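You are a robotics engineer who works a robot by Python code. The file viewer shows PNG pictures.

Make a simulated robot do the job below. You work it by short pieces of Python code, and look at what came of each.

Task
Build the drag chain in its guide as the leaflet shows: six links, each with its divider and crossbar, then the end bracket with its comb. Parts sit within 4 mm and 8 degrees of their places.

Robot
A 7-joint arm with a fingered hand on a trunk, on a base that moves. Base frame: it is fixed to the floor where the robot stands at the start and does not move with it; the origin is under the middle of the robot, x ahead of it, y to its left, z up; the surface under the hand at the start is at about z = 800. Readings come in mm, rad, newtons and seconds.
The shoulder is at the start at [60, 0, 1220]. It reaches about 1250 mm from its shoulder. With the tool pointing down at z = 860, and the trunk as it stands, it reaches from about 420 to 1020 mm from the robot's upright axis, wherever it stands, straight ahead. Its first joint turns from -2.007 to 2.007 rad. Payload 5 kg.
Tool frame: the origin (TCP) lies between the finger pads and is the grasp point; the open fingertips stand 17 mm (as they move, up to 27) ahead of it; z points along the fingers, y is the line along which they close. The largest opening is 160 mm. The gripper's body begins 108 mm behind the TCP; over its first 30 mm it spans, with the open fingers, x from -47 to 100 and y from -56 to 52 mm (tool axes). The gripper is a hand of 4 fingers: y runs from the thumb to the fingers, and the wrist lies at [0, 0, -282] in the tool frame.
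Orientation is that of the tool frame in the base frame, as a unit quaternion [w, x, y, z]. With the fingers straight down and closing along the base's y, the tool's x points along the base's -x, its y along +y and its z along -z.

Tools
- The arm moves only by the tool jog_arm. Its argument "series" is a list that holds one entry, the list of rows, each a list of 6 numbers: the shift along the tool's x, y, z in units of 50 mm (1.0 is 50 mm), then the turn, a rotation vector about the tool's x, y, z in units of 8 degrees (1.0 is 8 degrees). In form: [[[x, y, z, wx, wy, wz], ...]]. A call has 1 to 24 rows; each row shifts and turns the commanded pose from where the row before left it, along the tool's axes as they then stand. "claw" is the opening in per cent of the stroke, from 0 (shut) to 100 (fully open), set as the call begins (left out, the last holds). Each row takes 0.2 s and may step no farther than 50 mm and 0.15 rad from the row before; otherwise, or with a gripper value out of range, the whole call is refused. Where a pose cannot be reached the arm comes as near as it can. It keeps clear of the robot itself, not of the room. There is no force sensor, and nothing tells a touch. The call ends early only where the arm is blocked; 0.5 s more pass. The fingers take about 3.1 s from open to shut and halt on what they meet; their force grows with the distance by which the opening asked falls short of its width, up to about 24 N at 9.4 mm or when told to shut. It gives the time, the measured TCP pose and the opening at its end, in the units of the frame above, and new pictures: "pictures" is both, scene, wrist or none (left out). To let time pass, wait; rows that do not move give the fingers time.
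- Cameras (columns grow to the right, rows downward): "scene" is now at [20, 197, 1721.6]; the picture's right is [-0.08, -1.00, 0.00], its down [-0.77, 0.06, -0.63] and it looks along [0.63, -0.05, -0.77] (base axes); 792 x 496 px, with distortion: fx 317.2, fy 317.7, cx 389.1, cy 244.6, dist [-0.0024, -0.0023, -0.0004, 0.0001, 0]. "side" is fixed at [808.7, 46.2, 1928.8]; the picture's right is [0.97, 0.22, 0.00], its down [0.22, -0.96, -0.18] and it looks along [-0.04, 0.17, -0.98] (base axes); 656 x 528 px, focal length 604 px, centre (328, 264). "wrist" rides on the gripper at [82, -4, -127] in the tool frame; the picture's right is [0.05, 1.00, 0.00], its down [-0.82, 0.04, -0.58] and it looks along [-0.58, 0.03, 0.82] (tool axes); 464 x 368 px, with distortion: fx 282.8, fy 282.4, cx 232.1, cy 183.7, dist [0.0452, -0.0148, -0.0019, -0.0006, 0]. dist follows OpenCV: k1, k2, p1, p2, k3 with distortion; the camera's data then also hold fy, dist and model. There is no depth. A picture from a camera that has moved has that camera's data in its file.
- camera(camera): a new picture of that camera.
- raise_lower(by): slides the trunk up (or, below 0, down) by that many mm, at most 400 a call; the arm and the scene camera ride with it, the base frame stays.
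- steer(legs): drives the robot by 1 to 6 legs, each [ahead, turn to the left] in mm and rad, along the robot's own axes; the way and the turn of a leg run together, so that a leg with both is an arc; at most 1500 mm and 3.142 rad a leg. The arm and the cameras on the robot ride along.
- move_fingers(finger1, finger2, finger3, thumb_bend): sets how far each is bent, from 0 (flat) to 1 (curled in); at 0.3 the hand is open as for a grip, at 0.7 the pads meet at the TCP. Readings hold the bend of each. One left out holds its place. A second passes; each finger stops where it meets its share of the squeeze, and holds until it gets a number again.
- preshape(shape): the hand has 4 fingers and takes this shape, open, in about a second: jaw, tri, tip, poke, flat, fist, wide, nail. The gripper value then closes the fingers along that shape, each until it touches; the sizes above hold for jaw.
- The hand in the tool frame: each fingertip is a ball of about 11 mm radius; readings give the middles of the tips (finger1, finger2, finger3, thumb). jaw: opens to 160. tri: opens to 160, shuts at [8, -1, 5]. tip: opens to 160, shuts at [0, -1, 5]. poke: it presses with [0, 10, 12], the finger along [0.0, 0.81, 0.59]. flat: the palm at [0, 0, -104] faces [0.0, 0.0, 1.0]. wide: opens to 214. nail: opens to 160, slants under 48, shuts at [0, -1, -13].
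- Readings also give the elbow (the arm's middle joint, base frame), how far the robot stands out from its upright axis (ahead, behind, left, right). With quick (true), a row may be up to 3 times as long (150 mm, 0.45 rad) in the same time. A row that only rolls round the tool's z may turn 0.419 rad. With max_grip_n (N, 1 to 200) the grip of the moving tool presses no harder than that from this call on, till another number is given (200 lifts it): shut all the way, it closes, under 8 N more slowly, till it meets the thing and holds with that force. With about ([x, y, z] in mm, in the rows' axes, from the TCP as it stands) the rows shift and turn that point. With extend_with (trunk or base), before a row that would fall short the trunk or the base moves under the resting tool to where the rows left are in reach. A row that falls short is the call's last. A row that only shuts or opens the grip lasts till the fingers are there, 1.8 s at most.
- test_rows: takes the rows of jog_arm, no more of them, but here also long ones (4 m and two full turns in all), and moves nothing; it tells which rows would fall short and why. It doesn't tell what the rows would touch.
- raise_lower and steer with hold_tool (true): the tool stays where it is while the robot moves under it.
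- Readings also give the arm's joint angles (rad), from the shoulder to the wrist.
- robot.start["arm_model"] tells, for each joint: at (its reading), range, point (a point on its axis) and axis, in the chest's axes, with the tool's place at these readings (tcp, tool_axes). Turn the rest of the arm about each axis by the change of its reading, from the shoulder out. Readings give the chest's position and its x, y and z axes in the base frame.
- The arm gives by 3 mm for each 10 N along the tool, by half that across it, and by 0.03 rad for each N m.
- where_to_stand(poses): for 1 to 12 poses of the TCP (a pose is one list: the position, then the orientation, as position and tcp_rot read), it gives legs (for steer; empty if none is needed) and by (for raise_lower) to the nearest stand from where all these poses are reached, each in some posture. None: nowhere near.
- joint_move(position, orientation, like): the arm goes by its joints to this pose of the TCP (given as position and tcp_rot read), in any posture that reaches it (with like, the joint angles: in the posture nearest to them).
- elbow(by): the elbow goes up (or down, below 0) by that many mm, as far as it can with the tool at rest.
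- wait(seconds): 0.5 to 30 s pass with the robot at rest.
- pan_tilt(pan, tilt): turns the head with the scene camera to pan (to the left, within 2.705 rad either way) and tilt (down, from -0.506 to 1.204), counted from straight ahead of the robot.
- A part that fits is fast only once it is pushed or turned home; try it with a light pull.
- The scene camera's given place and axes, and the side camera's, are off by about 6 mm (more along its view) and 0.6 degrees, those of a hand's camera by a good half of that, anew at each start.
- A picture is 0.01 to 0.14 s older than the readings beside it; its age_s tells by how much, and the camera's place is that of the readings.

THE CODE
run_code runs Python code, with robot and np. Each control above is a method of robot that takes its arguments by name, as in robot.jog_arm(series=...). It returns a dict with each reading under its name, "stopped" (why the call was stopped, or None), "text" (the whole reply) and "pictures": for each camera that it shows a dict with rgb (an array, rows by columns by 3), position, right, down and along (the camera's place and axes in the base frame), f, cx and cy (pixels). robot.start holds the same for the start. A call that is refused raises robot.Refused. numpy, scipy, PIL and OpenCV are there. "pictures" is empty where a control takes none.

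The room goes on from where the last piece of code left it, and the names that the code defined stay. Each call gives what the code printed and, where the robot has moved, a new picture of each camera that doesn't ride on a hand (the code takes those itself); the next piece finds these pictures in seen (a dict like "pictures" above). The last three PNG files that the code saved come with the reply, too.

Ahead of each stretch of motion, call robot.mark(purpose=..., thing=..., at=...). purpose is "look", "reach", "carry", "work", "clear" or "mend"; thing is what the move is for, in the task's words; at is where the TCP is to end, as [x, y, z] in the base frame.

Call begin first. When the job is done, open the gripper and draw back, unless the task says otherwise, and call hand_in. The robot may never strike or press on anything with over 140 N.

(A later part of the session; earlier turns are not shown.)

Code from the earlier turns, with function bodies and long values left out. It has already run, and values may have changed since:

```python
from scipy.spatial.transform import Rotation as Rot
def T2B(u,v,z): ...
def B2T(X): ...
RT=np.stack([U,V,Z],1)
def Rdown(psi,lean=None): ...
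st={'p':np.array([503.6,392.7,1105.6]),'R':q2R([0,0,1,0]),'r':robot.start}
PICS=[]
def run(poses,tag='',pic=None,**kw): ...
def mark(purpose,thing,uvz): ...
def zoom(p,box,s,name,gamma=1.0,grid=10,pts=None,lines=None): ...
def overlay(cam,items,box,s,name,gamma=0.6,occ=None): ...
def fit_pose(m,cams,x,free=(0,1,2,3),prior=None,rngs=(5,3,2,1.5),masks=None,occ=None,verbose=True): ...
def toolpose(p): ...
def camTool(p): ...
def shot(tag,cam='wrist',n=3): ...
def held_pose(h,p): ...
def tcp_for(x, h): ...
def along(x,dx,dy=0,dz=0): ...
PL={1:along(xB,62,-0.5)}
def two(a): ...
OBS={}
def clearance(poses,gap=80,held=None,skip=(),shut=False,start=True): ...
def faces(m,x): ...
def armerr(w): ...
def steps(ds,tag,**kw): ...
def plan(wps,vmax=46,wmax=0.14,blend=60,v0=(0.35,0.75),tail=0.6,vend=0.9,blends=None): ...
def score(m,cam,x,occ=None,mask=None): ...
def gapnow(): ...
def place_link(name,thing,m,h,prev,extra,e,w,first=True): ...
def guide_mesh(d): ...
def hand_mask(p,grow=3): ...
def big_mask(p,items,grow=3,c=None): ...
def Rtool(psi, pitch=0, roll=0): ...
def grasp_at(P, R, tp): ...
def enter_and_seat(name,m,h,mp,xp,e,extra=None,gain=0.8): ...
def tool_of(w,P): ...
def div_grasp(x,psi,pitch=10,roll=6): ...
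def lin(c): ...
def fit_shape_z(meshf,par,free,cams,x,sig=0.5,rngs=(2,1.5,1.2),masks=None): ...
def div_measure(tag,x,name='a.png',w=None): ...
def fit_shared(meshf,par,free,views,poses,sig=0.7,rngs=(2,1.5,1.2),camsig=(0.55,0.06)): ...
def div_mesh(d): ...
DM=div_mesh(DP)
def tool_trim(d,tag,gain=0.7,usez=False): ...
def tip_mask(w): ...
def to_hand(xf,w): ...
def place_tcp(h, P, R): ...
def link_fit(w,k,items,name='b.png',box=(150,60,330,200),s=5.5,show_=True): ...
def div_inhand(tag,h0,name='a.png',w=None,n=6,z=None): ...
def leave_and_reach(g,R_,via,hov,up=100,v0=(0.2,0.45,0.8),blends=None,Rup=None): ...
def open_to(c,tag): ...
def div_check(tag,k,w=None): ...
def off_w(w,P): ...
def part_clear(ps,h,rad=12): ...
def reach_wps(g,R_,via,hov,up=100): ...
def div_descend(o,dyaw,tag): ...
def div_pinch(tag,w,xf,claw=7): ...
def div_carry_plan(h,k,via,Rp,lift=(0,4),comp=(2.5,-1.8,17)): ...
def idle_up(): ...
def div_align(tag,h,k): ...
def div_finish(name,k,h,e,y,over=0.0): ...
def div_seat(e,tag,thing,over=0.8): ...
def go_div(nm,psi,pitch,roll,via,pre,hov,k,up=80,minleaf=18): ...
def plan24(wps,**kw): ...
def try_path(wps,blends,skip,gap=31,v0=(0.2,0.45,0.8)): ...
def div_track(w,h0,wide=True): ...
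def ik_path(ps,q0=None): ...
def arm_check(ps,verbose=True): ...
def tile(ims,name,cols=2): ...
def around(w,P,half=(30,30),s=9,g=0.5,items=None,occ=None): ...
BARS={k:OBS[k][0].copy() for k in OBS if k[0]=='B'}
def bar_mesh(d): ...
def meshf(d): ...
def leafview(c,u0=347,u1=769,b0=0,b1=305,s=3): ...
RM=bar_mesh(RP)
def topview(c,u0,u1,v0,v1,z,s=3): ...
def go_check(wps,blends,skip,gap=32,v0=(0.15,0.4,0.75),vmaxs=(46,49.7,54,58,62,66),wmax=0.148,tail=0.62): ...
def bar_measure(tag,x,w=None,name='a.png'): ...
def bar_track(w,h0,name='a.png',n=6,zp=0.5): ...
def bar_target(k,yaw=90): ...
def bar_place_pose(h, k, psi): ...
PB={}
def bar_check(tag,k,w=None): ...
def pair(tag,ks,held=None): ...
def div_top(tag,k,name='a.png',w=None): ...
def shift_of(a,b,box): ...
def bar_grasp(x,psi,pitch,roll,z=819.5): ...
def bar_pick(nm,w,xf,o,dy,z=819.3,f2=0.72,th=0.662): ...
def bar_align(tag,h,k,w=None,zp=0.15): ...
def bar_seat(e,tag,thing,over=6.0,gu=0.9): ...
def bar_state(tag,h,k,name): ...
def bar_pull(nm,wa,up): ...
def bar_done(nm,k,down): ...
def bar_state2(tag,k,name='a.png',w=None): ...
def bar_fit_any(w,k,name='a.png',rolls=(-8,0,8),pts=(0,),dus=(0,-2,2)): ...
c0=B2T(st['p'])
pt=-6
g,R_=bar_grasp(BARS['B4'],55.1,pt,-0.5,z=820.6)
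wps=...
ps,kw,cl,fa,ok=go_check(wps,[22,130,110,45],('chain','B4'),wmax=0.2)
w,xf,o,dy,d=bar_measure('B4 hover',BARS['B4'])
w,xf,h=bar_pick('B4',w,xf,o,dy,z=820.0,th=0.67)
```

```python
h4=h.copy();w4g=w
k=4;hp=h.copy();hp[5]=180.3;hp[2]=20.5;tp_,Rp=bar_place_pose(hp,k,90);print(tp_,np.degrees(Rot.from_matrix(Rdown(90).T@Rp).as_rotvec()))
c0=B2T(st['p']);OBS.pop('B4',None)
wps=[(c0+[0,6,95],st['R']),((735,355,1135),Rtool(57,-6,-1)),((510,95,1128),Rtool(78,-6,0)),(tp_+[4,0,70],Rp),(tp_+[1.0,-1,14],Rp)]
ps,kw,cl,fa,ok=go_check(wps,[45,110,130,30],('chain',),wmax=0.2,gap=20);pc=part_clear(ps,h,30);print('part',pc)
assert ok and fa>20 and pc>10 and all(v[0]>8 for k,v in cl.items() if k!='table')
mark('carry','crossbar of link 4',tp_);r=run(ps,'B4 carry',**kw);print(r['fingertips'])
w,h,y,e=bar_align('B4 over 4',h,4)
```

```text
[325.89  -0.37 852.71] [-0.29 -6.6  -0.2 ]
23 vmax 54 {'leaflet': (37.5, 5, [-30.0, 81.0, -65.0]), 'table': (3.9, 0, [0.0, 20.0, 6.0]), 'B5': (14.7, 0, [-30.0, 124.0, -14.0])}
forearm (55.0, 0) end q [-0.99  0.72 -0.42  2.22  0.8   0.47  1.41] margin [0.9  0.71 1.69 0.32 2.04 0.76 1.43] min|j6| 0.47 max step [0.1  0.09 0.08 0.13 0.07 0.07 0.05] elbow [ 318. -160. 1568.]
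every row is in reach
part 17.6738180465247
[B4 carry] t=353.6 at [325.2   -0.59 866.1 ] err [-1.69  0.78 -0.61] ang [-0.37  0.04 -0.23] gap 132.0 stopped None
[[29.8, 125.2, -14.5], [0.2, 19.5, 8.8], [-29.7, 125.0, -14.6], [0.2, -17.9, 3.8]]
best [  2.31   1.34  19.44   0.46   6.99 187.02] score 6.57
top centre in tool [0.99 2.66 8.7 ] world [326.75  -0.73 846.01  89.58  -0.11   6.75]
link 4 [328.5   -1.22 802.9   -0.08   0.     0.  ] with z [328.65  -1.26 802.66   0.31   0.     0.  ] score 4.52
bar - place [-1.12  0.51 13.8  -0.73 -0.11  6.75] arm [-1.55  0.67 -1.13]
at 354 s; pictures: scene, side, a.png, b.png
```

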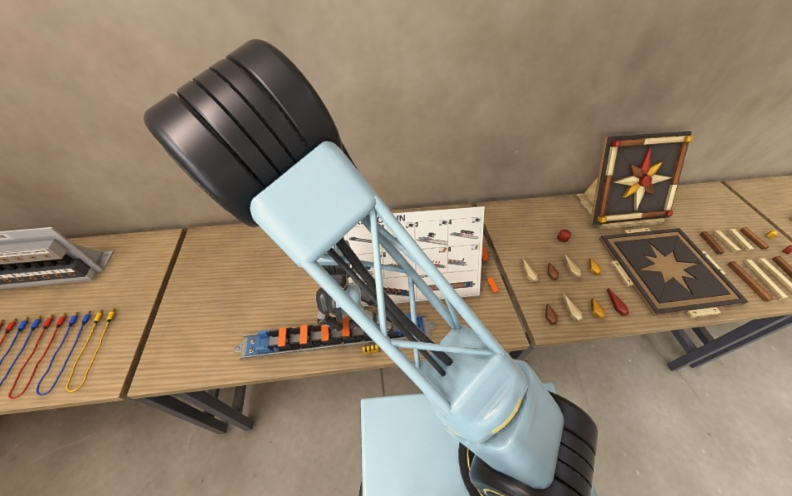

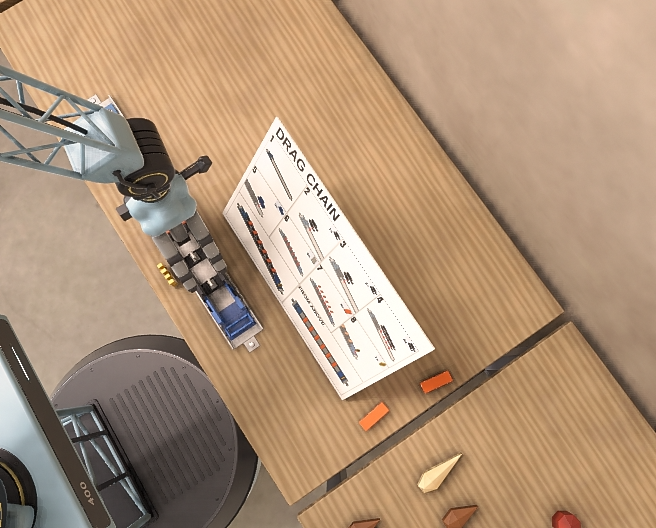

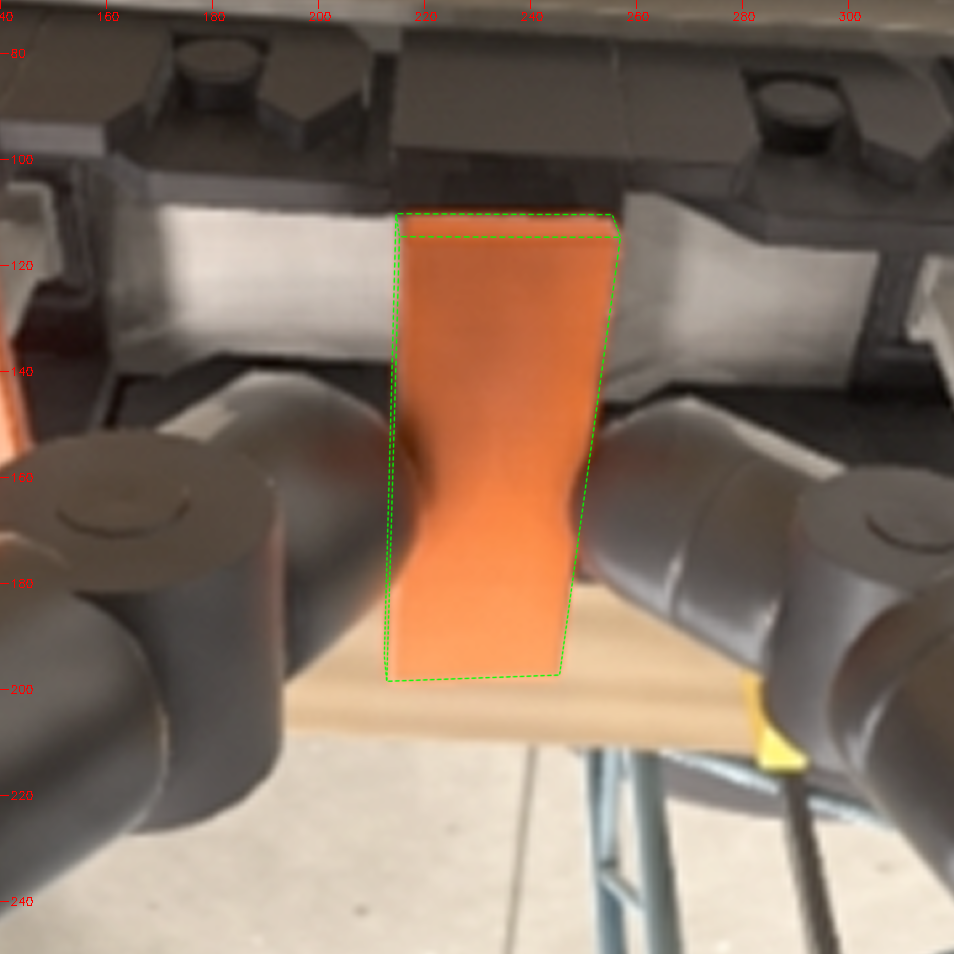

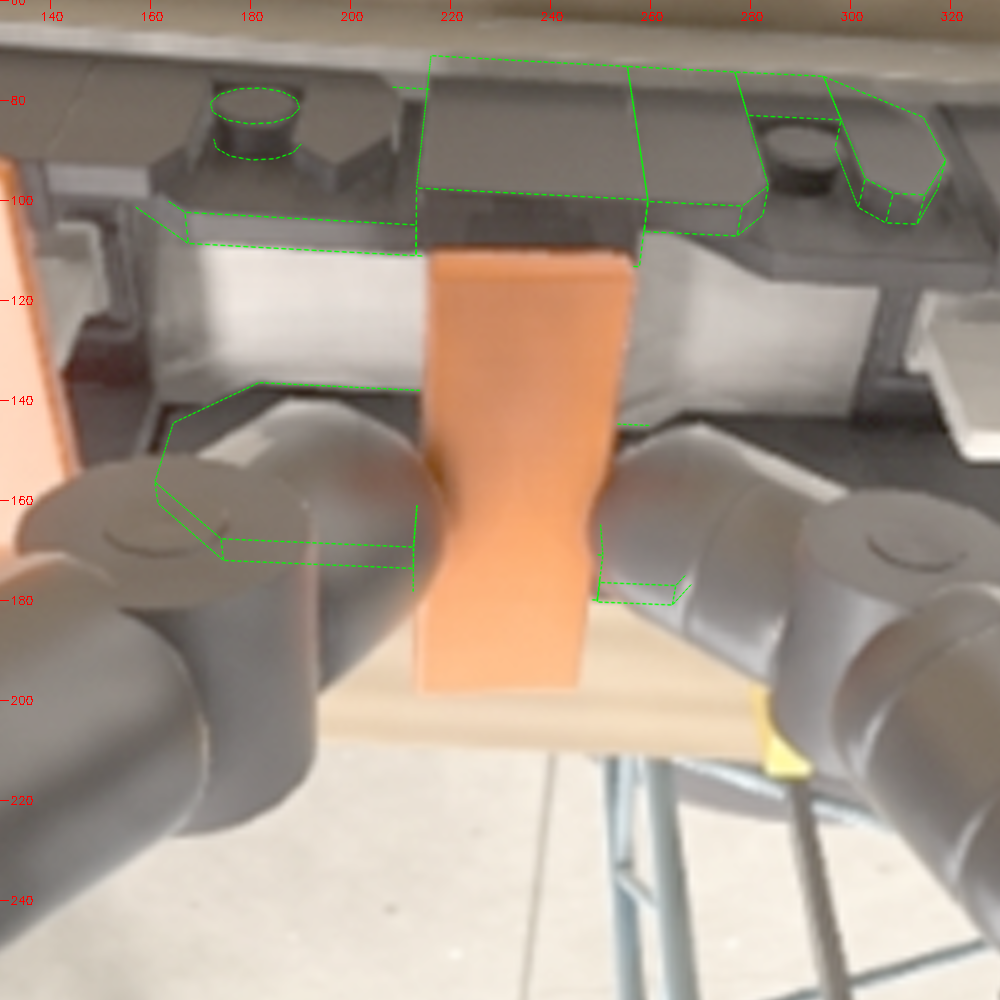

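```python
def hand_fit(w,h0,zs=(19,20,21,22,23)):
    c=camTool(w);mk=tip_mask(w);res=[]
    for z in zs:
        x0=h0.copy();x0[0]-=(z-h0[2])*0.56;x0[2]=z
        y_=fit_pose(RM,[c],x0,free=(0,1,3,4,5),prior=[3,3,3,5,4,6],masks=[mk],rngs=(3,2,1.5,1.2),verbose=False)
        y2=fit_pose(RM,[c],y_,free=(0,1,2,3,4,5),prior=[5,5,5,5,4,6],masks=[mk],rngs=(1.5,1.2,1.2),verbose=False)
        print('%.2f'%score(RM,c,y_,None,mk),y_,held_pose(y_,w),'free z %.1f'%y2[2]);res.append(y_)
    return res
res=hand_fit(w,h)
print('B4 on table');_=hand_fit(w4g,h4,(19,20,21))
print('B2 over 3');_=hand_fit(PICS[152],np.array([1.57,2.59,22.52,-179.66,-3.5,-181.53]),(20,21,22,23))
print('B1 above');_=hand_fit(PICS[143],np.array([1.5,1.5,20,-179.66,-2.5,-177.]),(20,21,22))
```

```text
6.56 [  2.57   1.26  19.     0.48   7.22 187.34] [326.67  -0.42 846.42  89.57  -0.34   7.07] free z 19.7
6.58 [  1.98   1.41  20.     0.49   6.67 186.83] [326.82  -1.13 845.5   89.55   0.21   6.56] free z 19.8
6.60 [  1.38   1.53  21.     0.49   6.07 186.47] [326.95  -1.84 844.58  89.56   0.8    6.2 ] free z 19.9
6.54 [  0.76   1.57  22.     0.5    5.44 186.62] [326.99  -2.58 843.66  89.53   1.44   6.36] free z 20.1
6.51 [  0.13   1.62  23.     0.27   4.82 186.37] [327.04  -3.32 842.74  89.77   2.06   6.14] free z 20.1
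B4 on table
7.54 [  1.61   1.29  19.     0.25   6.8  181.55] [751.4  328.7  800.94  54.22  -0.45   1.92] free z 19.6
7.56 [  0.99   1.4   20.     0.18   6.27 181.31] [751.06 328.05 800.02  54.3    0.07   1.69] free z 19.6
7.51 [  0.4    1.58  21.     0.19   5.51 180.72] [750.8  327.39 799.09  54.3    0.84   1.1 ] free z 19.6
B2 over 3
6.23 [   3.09    2.55   20.   -179.43   -5.26 -181.73] [266.3   -0.99 847.34 -90.46   1.84  -2.66] free z 22.4
6.39 [   2.47    2.53   21.   -179.63   -4.53 -181.56] [266.27  -1.67 846.38 -90.26   1.12  -2.5 ] free z 22.5
6.44 [   1.87    2.54   22.   -179.63   -3.86 -181.69] [266.26  -2.33 845.42 -90.25   0.44  -2.64] free z 22.5
6.45 [   1.28    2.59   23.   -179.63   -3.17 -181.63] [266.3   -2.97 844.45 -90.24  -0.24  -2.58] free z 22.5
B1 above
6.76 [   2.22    1.06   20.   -179.99   -3.07 -174.87] [204.97  -2.84 850.29 -90.68   1.27   1.5 ] free z 20.1
6.76 [   1.61    1.09   21.   -180.09   -2.33 -175.02] [204.93  -3.48 849.31 -90.54   0.54   1.34] free z 20.2
6.90 [   0.98    1.29   22.   -180.07   -1.5  -174.48] [205.07  -4.14 848.32 -90.5   -0.3    1.89] free z 20.3
at 354 s; pictures: none, as the robot has not moved
```

```python
PL[4][:2]=y[:2];h=res[1]
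def bar_enter(w,h,y,k,tag,zr=2.0,rollf=0.75,du=0.0,dv=0.0):
    xl=held_pose(h,w);yaw=y[3]*0.6+(90 if abs(xl[3]-90)<45 else -90 if abs(xl[3]+90)<45 else 0)
    tg=np.array([y[0]+du,y[1]+dv,y[2]+29.5+zr,yaw,0,xl[5]*(1-rollf)])
    tg[:2]-=along(tg,0,0,8)[:2]-tg[:2]
    t1,R1=tcp_for(tg,h);t0,R0=toolpose(w);dp=t1-B2T(t0);dR=Rot.from_matrix(R1@R0.T).as_rotvec();print('move',dp,np.degrees(RT.T@dR))
    p0=st['p'].copy();Rc=st['R'].copy();H=-dp[2];ps=[]
    for dz,f in((1.5,0.4),(3.5,0.8),(5.5,0.97),(H*0.62,1),(H*0.8,1),(H*0.94,1),(H,1)):
        ps.append((p0+RT@np.array([dp[0]*f,dp[1]*f,-dz]),Rot.from_rotvec(dR*f).as_matrix()@Rc))
    mark('work','crossbar of link %d'%k,B2T(ps[-1][0])-[0,0,zr+2]);r=run(ps,tag);print(r['fingertips']);return r
r=bar_enter(w,h,y,4,'B4 enter')
def bar_look(tag,h,k,name='a.png'):
    w=shot(tag);c=camTool(w);mk=tip_mask(w);res=[]
    for dp in(0,-6,6):
      for dr in(0,-4):
        x0=h.copy();x0[4]+=dp;x0[5]+=dr;x0[0]+=dp*0.19*np.cos(np.radians(h[3]))
        y_=fit_pose(RM,[c],x0,free=(0,1,2,3,4,5),prior=[3,3,2,5,5,6],masks=[mk],rngs=(3,2,1.5,1.2),verbose=False);res.append((score(RM,c,y_,None,mk),y_))
    res.sort(key=lambda a:-a[0]);h2=res[0][1];xl=held_pose(h2,w)
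    y=link_fit(w,k,[faces(RM,xl)]+[faces(RM,PB[j]) for j in PB if j!=k]+[faces(DM,along(PL[k],0,0,4.6))],show_=False)
    top=along(xl,0,0,8)[:3]-[0,0,8]
    print('score %.2f'%res[0][0],'h',h2,'bar - place',np.r_[top-along(y,0,0,29.5)[:3],(xl[3]-y[3])%180-90,xl[4:]],'arm',armerr(w))
    overlay(c,[(RM,h2,(0,255,0))],(150,70,310,230),6,name,0.55);return w,h2,y
w,h2,y=bar_look('B4 entered',h,4)
```

```text
move [ -0.12  -0.23 -11.54] [ 0.19 -4.92  0.64]
[B4 enter] t=355.4 at [326.35   0.22 853.7 ] err [-0.41  1.82 -1.48] ang [-0.27 -0.12 -0.18] gap 131.9 stopped None
[[29.8, 125.2, -14.5], [0.2, 19.5, 8.8], [-29.7, 125.0, -14.6], [0.2, -17.9, 3.8]]
link 4 [329.43  -0.58 802.9   -0.08   0.     0.  ] with z [329.68  -0.87 802.15   0.34   0.     0.  ] score 4.76
score 6.70 h [  1.98   1.37  19.95   0.42   6.67 186.62] bar - place [ 0.2   0.06  2.25 -0.11  0.08  1.39] arm [-0.25  1.14 -1.44]
at 355 s; pictures: scene, side, a.png
```

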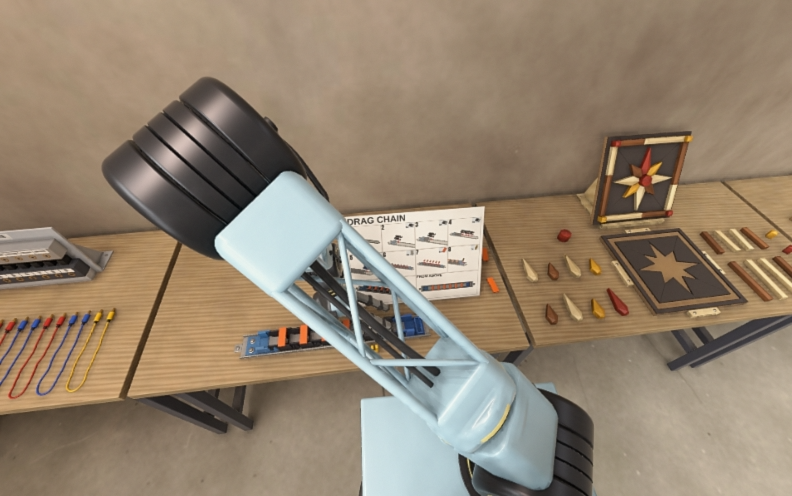

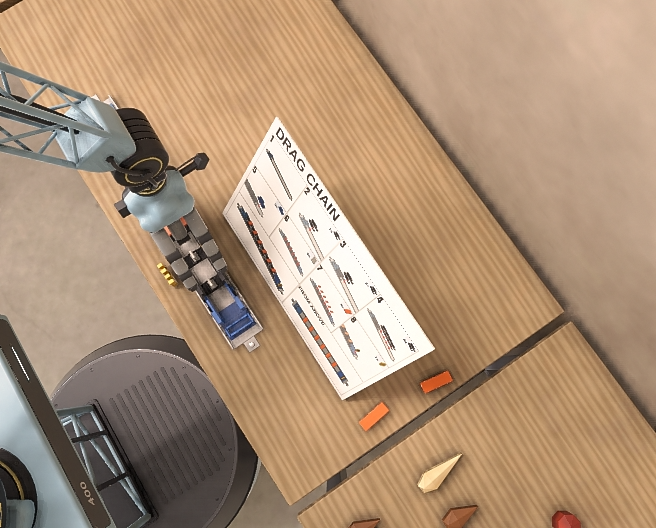

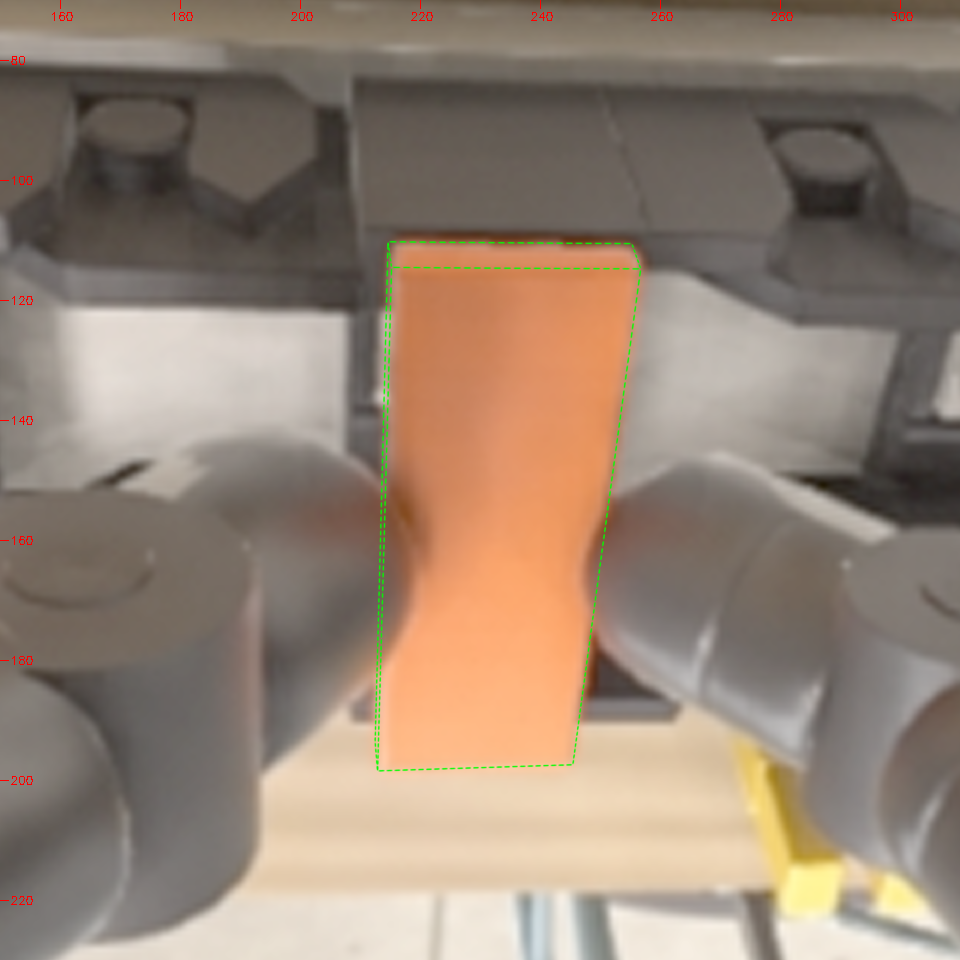

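```python
PL[4][:2]=y[:2]
r=steps([(0,0,-1.5),(0,0,-3.6),(-0.2,0,-5.8),(-0.3,0,-7.2),(-0.3,0,-7.7)],'B4 press');print(r['fingertips'])
h_=h2.copy();h_[2]-=3;h_[0]+=0.0
wa,h3,y=bar_look('B4 pressed',h_,4)
```

```text
[B4 press] t=356.9 at [326.07  -2.1  848.8 ] err [-0.4  -0.51  1.32] ang [-0.27 -0.12 -0.18] gap 135.2 stopped None
[[29.8, 125.2, -14.5], [0.6, 18.9, 6.3], [-29.7, 125.0, -14.6], [-0.5, -21.3, 5.5]]
link 4 [328.59  -1.74 802.9   -0.08   0.     0.  ] with z [328.58  -1.66 803.08   0.16   0.     0.  ] score 4.68
score 7.61 h [  2.61   0.91  14.97   0.5    8.17 183.98] bar - place [-0.37  0.36  1.16  0.08 -1.49 -1.34] arm [-0.35 -0.35  1.29]
at 357 s; pictures: scene, side, a.png
```

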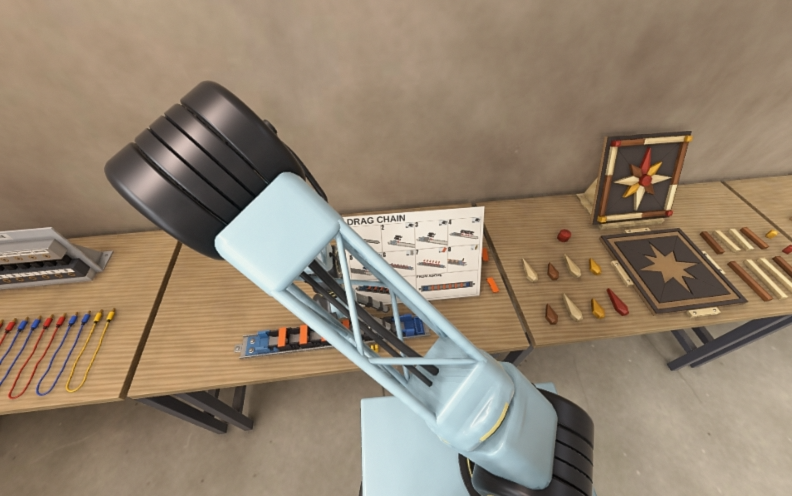

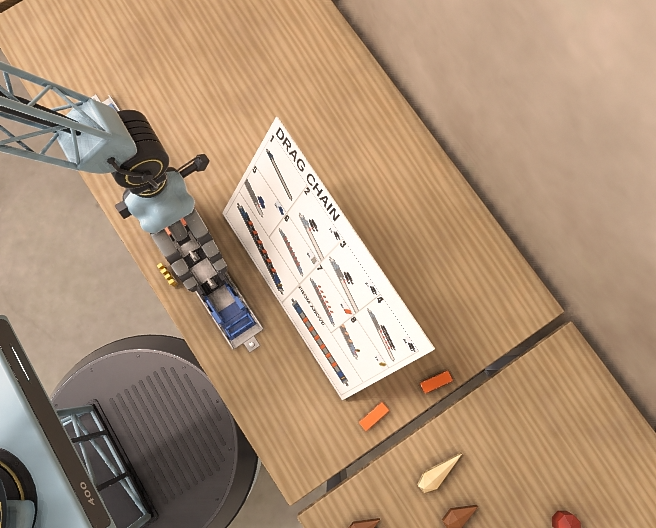

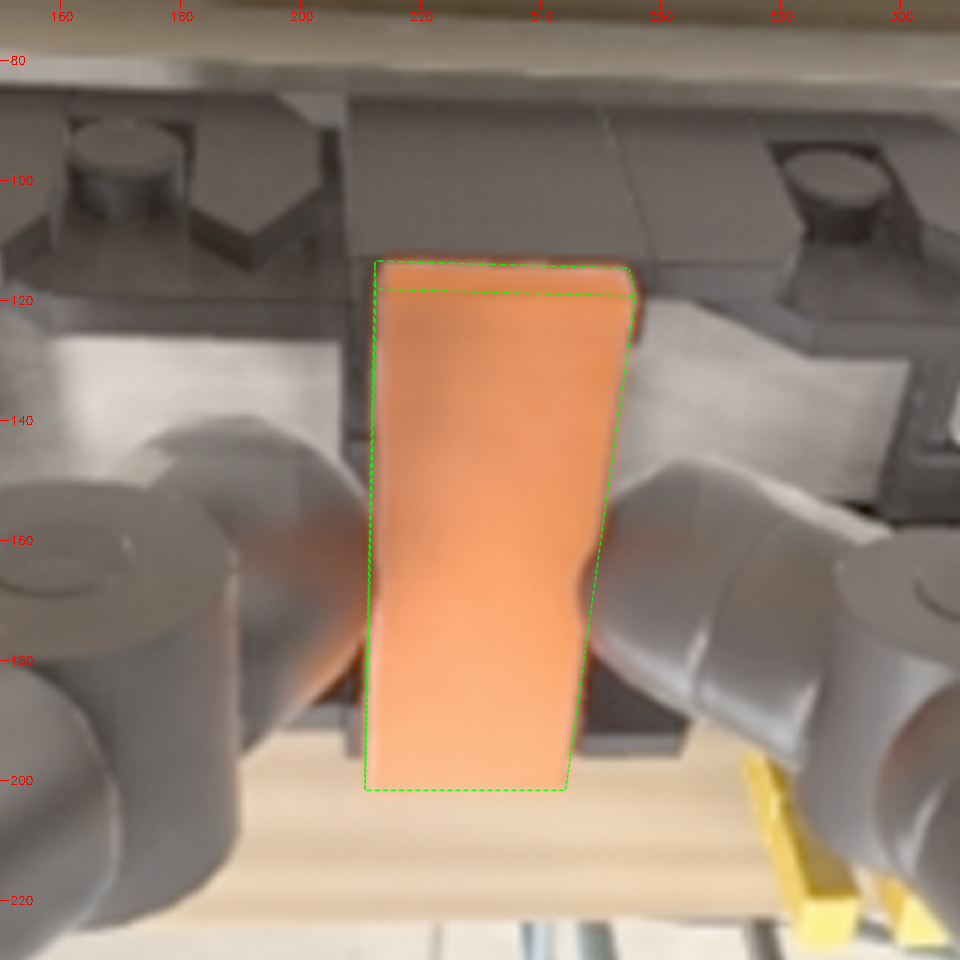

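```python
def pull_test(nm,wa,up,du=0):
    r=steps([(du*0.5,0,up*0.55),(du,0,up*0.9),(du,0,up)],nm+' pull');wb=shot(nm+' pull')
    print('hand rose %.1f'%(B2T(toolpose(wb)[0])[2]-B2T(toolpose(wa)[0])[2]),r['fingertips'])
    tile([zoom(a,(150,70,310,220),3.9,None,0.55) for a in(wa,wb)],'b.png')
    for n_,box in(('bar near',(205,108,260,122)),('bar far',(208,195,250,208)),('link block',(255,98,283,130)),('link far',(246,188,270,200)),('guide',(215,72,300,88))): print(n_,shift_of(wa,wb,box))
    return wb
wb=pull_test('B4',wa,8.0)
h_=h3.copy();h_[2]+=4;_,_,y=None,None,None
xl,y=bar_fit_any(wb,4,rolls=(0,),dus=(0,))
```

```text
[B4 pull] t=357.9 at [327.37  -1.15 855.2 ] err [ 0.9   0.44 -0.28] ang [-0.27 -0.12 -0.18] gap 133.4 stopped None
hand rose 5.6 [[29.8, 125.2, -14.5], [-0.3, 20.7, 7.1], [-29.7, 125.0, -14.6], [0.3, -19.1, 2.6]]
bar near [ 0.97  0.6  -0.8 ]
bar far [ 0.93  0.6  -1.6 ]
link block [ 0.96  0.   -1.8 ]
link far [ 0.98 -0.4  -1.6 ]
guide [ 0.96  5.6  -3.  ]
link 4 [328.46  -1.29 802.9   -0.08   0.     0.  ] with z [328.52  -1.32 802.89   0.03   0.     0.  ] score 3.35
score 6.13 bar [329.77   0.95 836.2  -90.1    1.4    2.49] bar - place [ 1.25  2.27  3.81 -0.13  1.4   2.49] in hand [   4.32    1.37   17.95 -179.09   -8.07  177.18] arm [ 0.3   0.33 -1.15]
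at 358 s; pictures: scene, side, b.png, a.png
```

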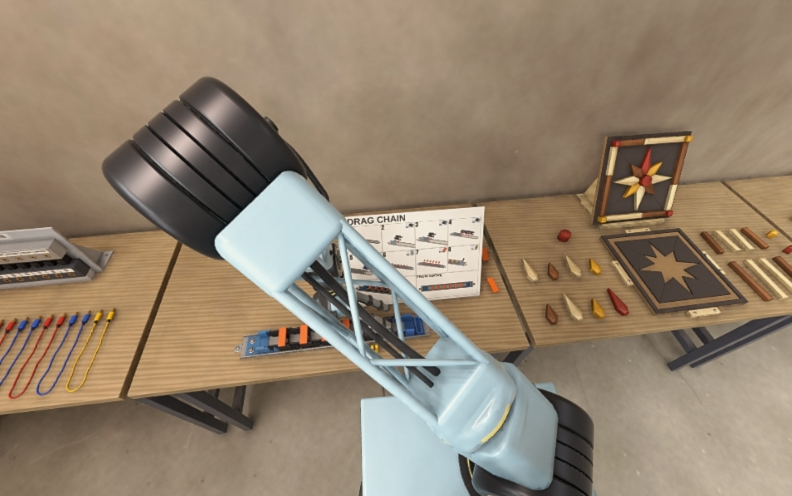

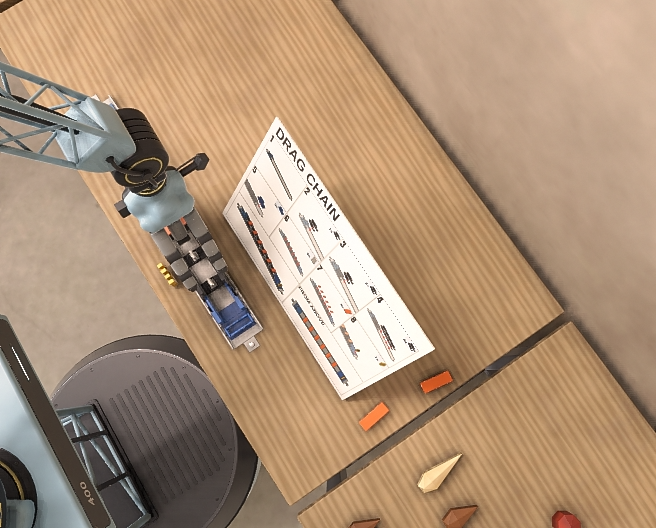

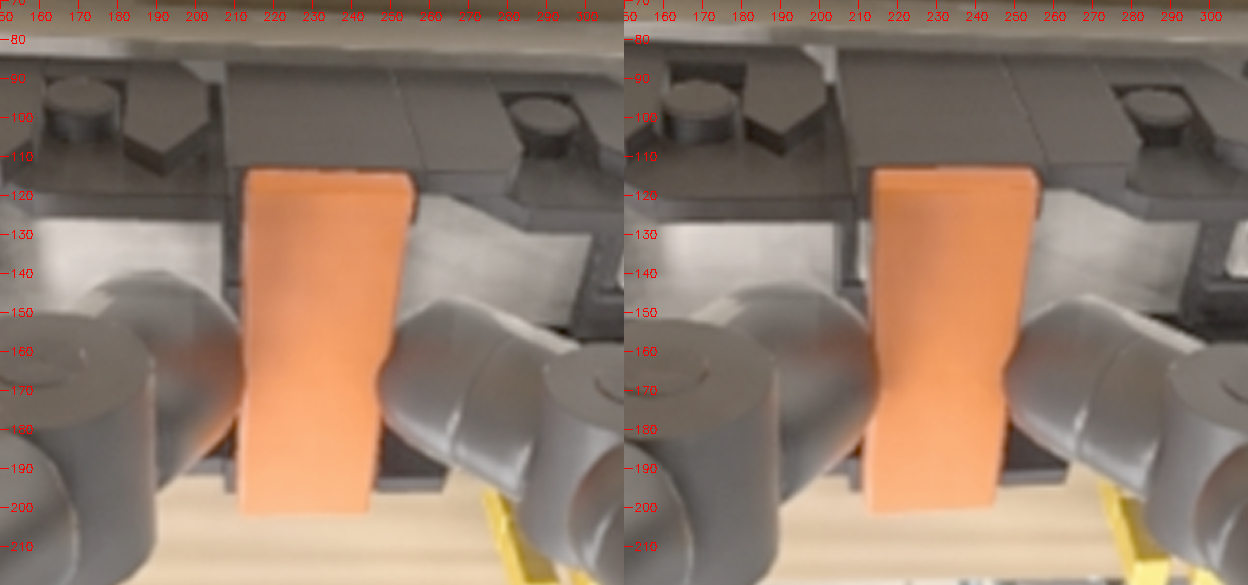

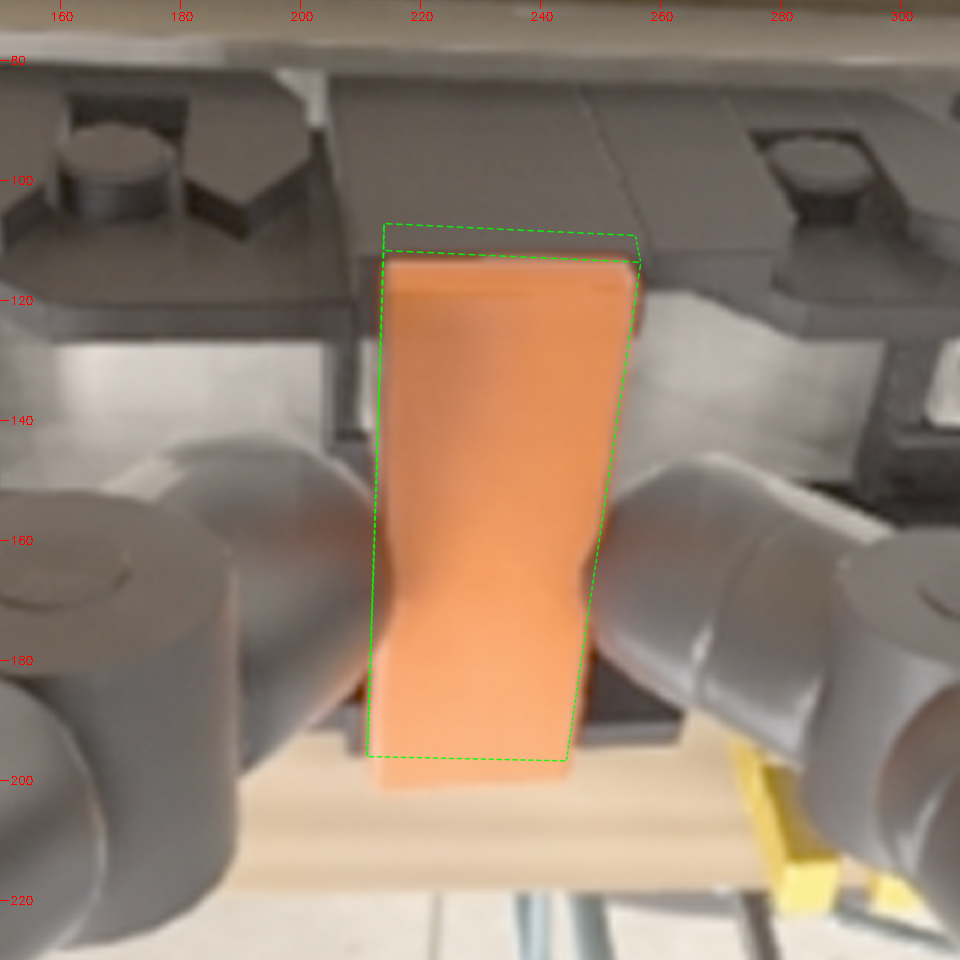

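```python
def bar_finish(nm,k,down,du=0):
    r=steps([(du*0.5,0,-down*0.5),(du,0,-down*0.85),(du,0,-down)],nm+' back')
    mark('clear','crossbar of link %d'%k,B2T(st['p']));r=open_to(21.5,nm+' open')
    w=shot(nm+' open');w=shot(nm+' open');xl,y=bar_fit_any(w,k,rolls=(0,));PB[k]=xl;PL[k][:2]=y[:2];return w
w=bar_finish('B4',4,6.3,-0.4)
```

```text
[B4 back] t=359.0 at [326.09  -1.4  849.3 ] err [0.02 0.2  0.12] ang [-0.27 -0.12 -0.18] gap 133.8 stopped None
[B4 open] t=359.8 at [324.49  -2.9  849.  ] err [-1.58 -1.31 -0.18] ang [-0.27 -0.12 -0.18] gap 15.9 stopped None
link 4 [328.96  -1.79 802.9   -0.08   0.     0.  ] with z [328.83  -1.57 803.22  -0.07   0.     0.  ] score 4.72
score 7.95 bar [328.83  -0.34 833.57 -90.36  -1.63   1.92] bar - place [ 0.    1.22  0.84 -0.29 -1.63  1.92] in hand [   3.83    2.34   14.64 -179.13   -4.99  176.59] arm [-0.91 -0.89 -0.9 ]
at 360 s; pictures: scene, side, a.png
```

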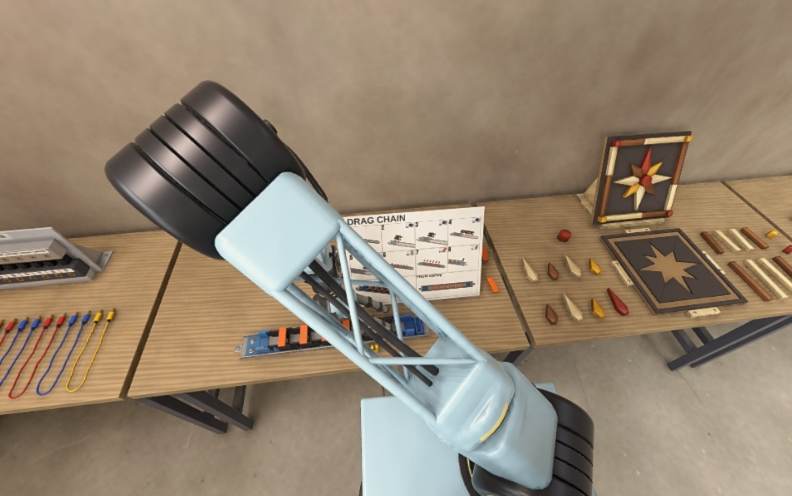

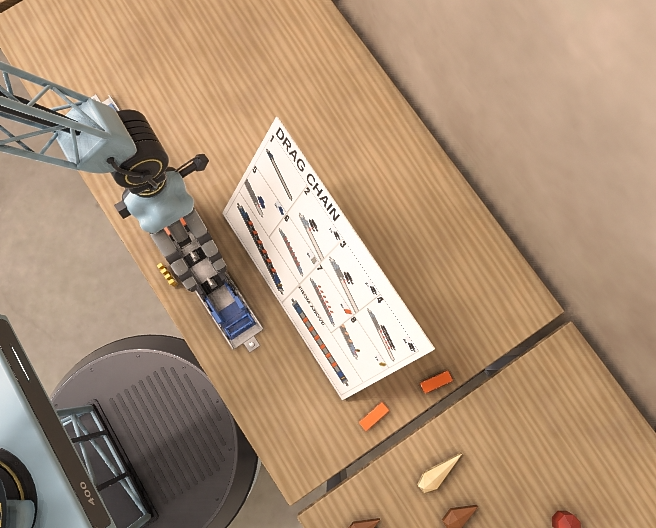

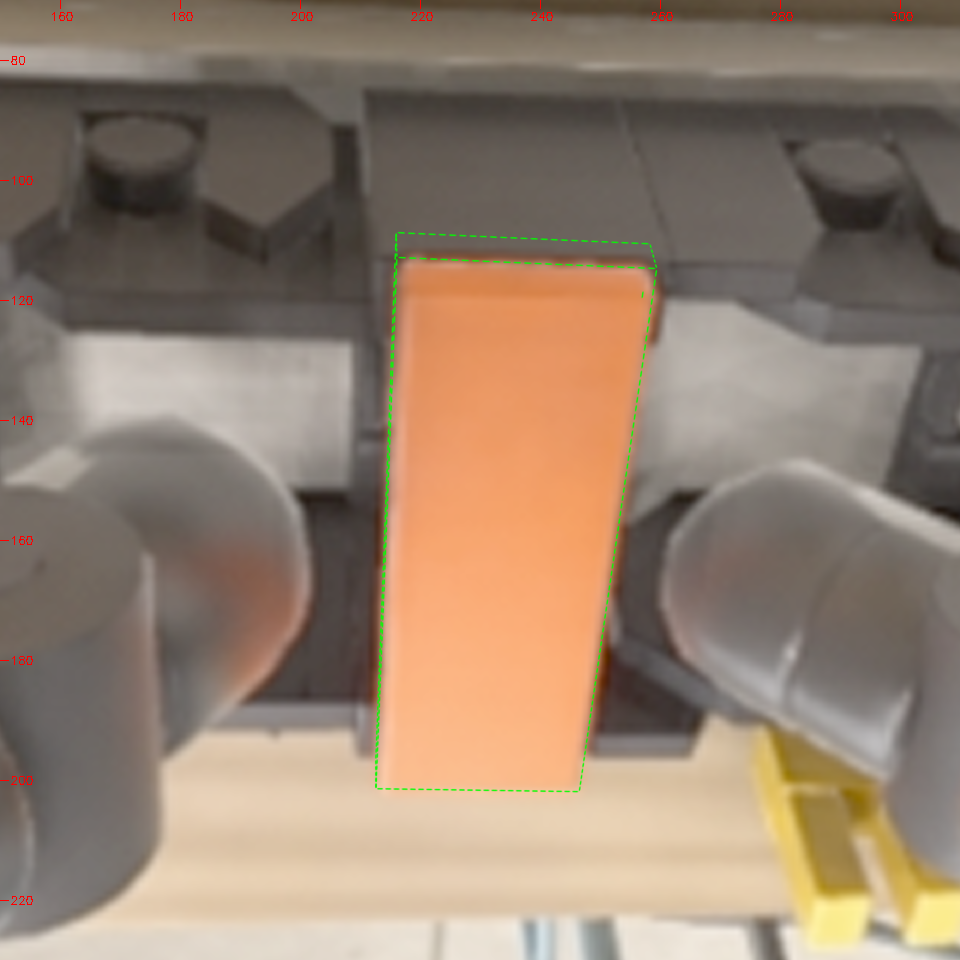

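```python
PB[4]=bar_target(4,-90)
c0=B2T(st['p'])
for pt,rl in((-10,-1),(-12,-1),(-14,-2)):
    g,R_=bar_grasp(BARS['B5'],79.7,pt,rl,z=820.6)
    wps=[(np.r_[c0[:2],905],st['R']),((835,25,920),Rtool(84,-6,-3)),(g+[14,-5,85],Rtool(79.7,pt,rl-2)),(g+[0.5,-0.8,16],R_)]
    ps,kw,cl,fa,ok=go_check(wps,[28,150,50],('chain','B5'),wmax=0.2)
    print(clearance(ps[-1:]+[(T2B(*g),R_)],gap=32,skip=('chain','B5'),start=False))
```

```text
23 vmax 46 {'leaflet': (1.6, 17, [0.0, -60.0, -58.0]), 'table': (19.2, 23, [0.0, 26.0, 6.0]), 'cream': (22.2, 23, [-30.0, 124.0, -14.0])}
forearm (43.3, 22) end q [-0.07  1.04 -0.56  1.62  0.64  0.87  0.94] margin [0.83 0.9  1.98 0.16 2.13 1.09 1.45] min|j6| 0.42 max step [0.11 0.07 0.05 0.13 0.04 0.09 0.1 ] elbow [ 609.   64. 1441.]
every row is in reach
{'leaflet': (30.7, 0, [0.0, 0.0, -229.0]), 'table': (3.2, 1, [0.0, 26.0, 6.0]), 'forearm': (37.8, 1, None), 'cream': (6.2, 1, [-30.0, 124.0, -14.0])}
23 vmax 46 {'leaflet': (1.8, 17, [0.0, -60.0, -58.0]), 'table': (19.3, 23, [0.0, 26.0, 6.0]), 'cream': (23.1, 23, [-30.0, 124.0, -14.0])}
forearm (46.3, 22) end q [-0.07  1.06 -0.57  1.58  0.62  0.91  0.96] margin [0.83 0.9  1.97 0.16 2.13 1.04 1.45] min|j6| 0.42 max step [0.11 0.08 0.05 0.14 0.04 0.1  0.1 ] elbow [ 608.   68. 1433.]
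every row is in reach
{'leaflet': (36.0, 0, [0.0, 0.0, -229.0]), 'table': (3.3, 1, [0.0, 26.0, 6.0]), 'forearm': (41.4, 1, None), 'cream': (7.1, 1, [-30.0, 124.0, -14.0])}
23 vmax 46 {'leaflet': (3.0, 17, [0.0, -60.0, -58.0]), 'table': (18.9, 23, [0.0, 26.0, 6.0]), 'cream': (21.9, 23, [-30.0, 124.0, -14.0])}
forearm (50.7, 22) end q [-0.06  1.07 -0.57  1.55  0.61  0.97  0.97] margin [0.83 0.9  1.97 0.16 2.13 0.99 1.45] min|j6| 0.42 max step [0.11 0.08 0.05 0.15 0.04 0.11 0.1 ] elbow [ 614.   71. 1425.]
every row is in reach
{'leaflet': (44.4, 0, [0.0, 0.0, -203.0]), 'table': (2.9, 1, [0.0, 26.0, 6.0]), 'forearm': (48.2, 1, None), 'cream': (5.9, 1, [-30.0, 124.0, -14.0])}
at 360 s; pictures: scene, side
```

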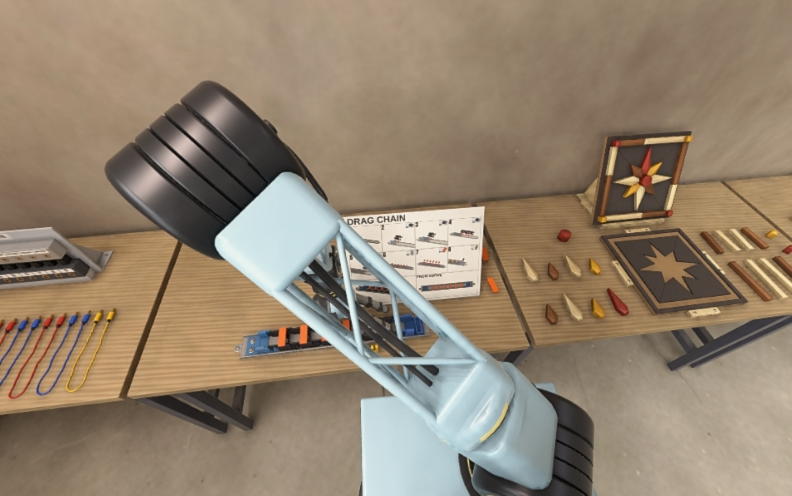

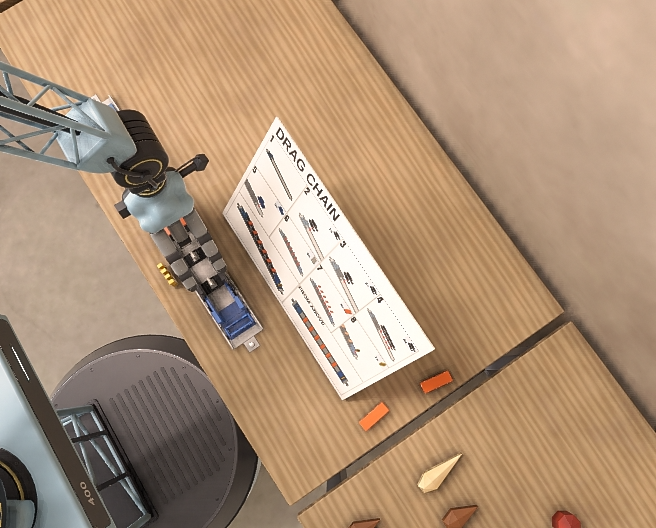

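```python
pt,rl=-12,-0.5
g,R_=bar_grasp(BARS['B5'],79.7,pt,rl,z=820.6)
wps=[(np.r_[c0[:2],905],st['R']),((885,20,920),Rtool(84,-6,-3)),(g+[42,-8,80],Rtool(79.7,pt,rl-2)),(g+[0.5,-0.8,16],R_)]
ps,kw,cl,fa,ok=go_check(wps,[28,140,45],('chain','B5'),wmax=0.2)
assert ok and fa>20 and all(v[0]>18 for k,v in cl.items() if k!='table')
mark('reach','crossbar of link 5',g);r=run(ps,'B5 hover',**kw)
w,xf,o,dy,d=bar_measure('B5 hover',BARS['B5'])
```

```text
24 vmax 46 {'leaflet': (34.5, 24, [0.0, 0.0, -229.0]), 'table': (19.5, 24, [0.0, 26.0, 6.0]), 'cream': (24.2, 24, [-30.0, 124.0, -14.0])}
forearm (45.2, 23) end q [-0.08  1.06 -0.57  1.59  0.61  0.91  0.97] margin [0.83 0.9  1.97 0.16 2.13 1.03 1.45] min|j6| 0.42 max step [0.11 0.07 0.05 0.13 0.04 0.1  0.11] elbow [ 607.   68. 1433.]
every row is in reach
[B5 hover] t=365.6 at [835.2  242.15 836.7 ] err [0.75 0.71 0.1 ] ang [-0.04  0.5   0.09] gap 34.2 stopped None
best [834.2  238.72 799.8   79.18   0.     0.  ] score 6.48
with z [834.34 239.86 801.47] offset [  0.01  -2.28 -21.  ] tool [-2.19  0.41  0.46] dyaw -0.5 arm [-0.39  0.65  0.7 ]
at 366 s; pictures: scene, side, a.png
```

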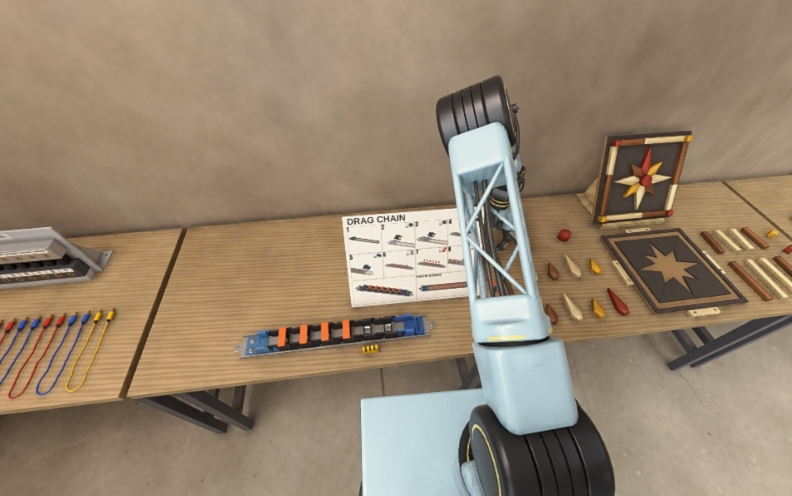

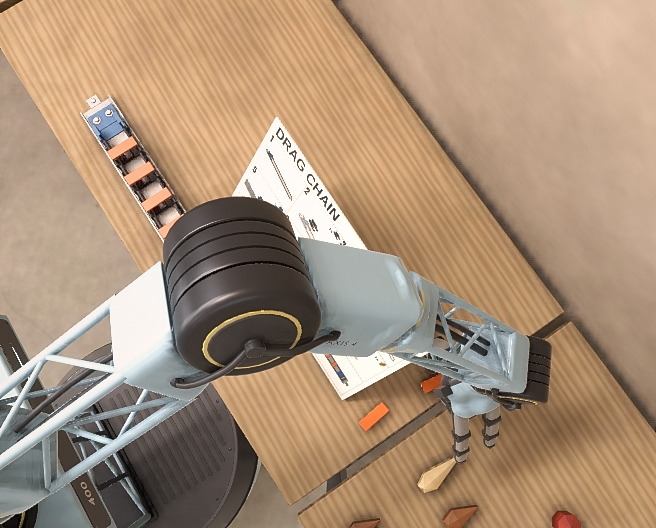

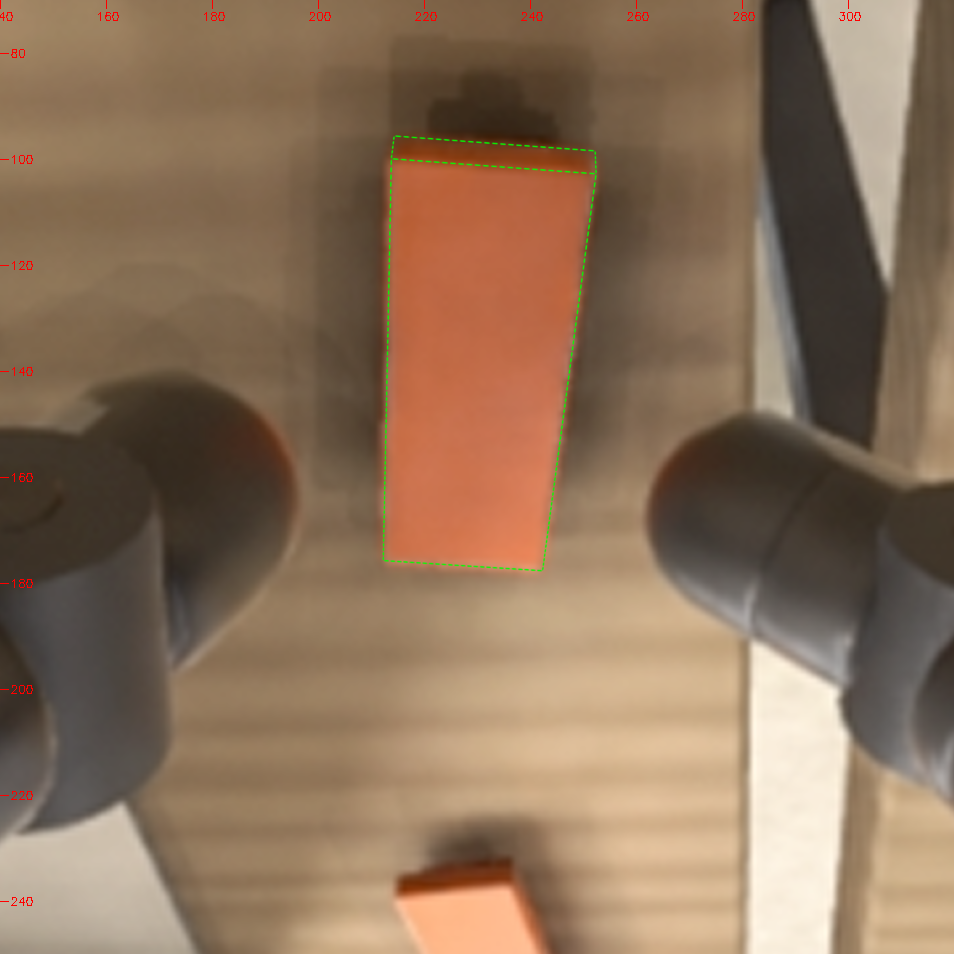

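```python
o[1]+=0.5
w,xf,h=bar_pick('B5',w,xf,o,dy,z=820.9,th=0.67)
print(h)
```

```text
[B5 down] t=367.5 at [833.16 240.23 821.1 ] err [-1.3   0.57  0.9 ] ang [-0.17 -0.26  0.18] gap 34.2 stopped None
[[29.8, 125.2, -14.5], [-0.3, 28.4, 5.9], [-29.7, 125.0, -14.6], [-0.3, -30.3, 4.1]]
best [833.57 238.98 799.8   79.1    0.     0.  ] score 7.12
with z [833.72 239.83 800.93] offset [ 0.29 -0.11 -3.84] tool [-0.05  0.31  0.01] dyaw -0.1 arm [-1.35  0.52  0.24]
z 820.4316324057245
[B5 grip] t=369.0 at [835.09 241.09 820.  ] err [ 0.64  1.43 -0.2 ] ang [-0.17 -0.26  0.18] gap 131.4 stopped None
[0.02, 0.64, 0.01, 0.67] [[29.8, 125.2, -14.5], [-0.3, 23.0, 6.8], [-29.7, 125.0, -14.6], [0.5, -16.8, 3.7]]
best [  5.51   0.12  15.95  -2.94  13.75 180.03] score 2.91
top centre in tool [2.92 0.26 5.36] world [834.68 242.06 803.58  82.04  -1.69   0.95]
[  5.51   0.12  15.95  -2.94  13.75 180.03]
at 369 s; pictures: scene, side, b.png, a.png
```

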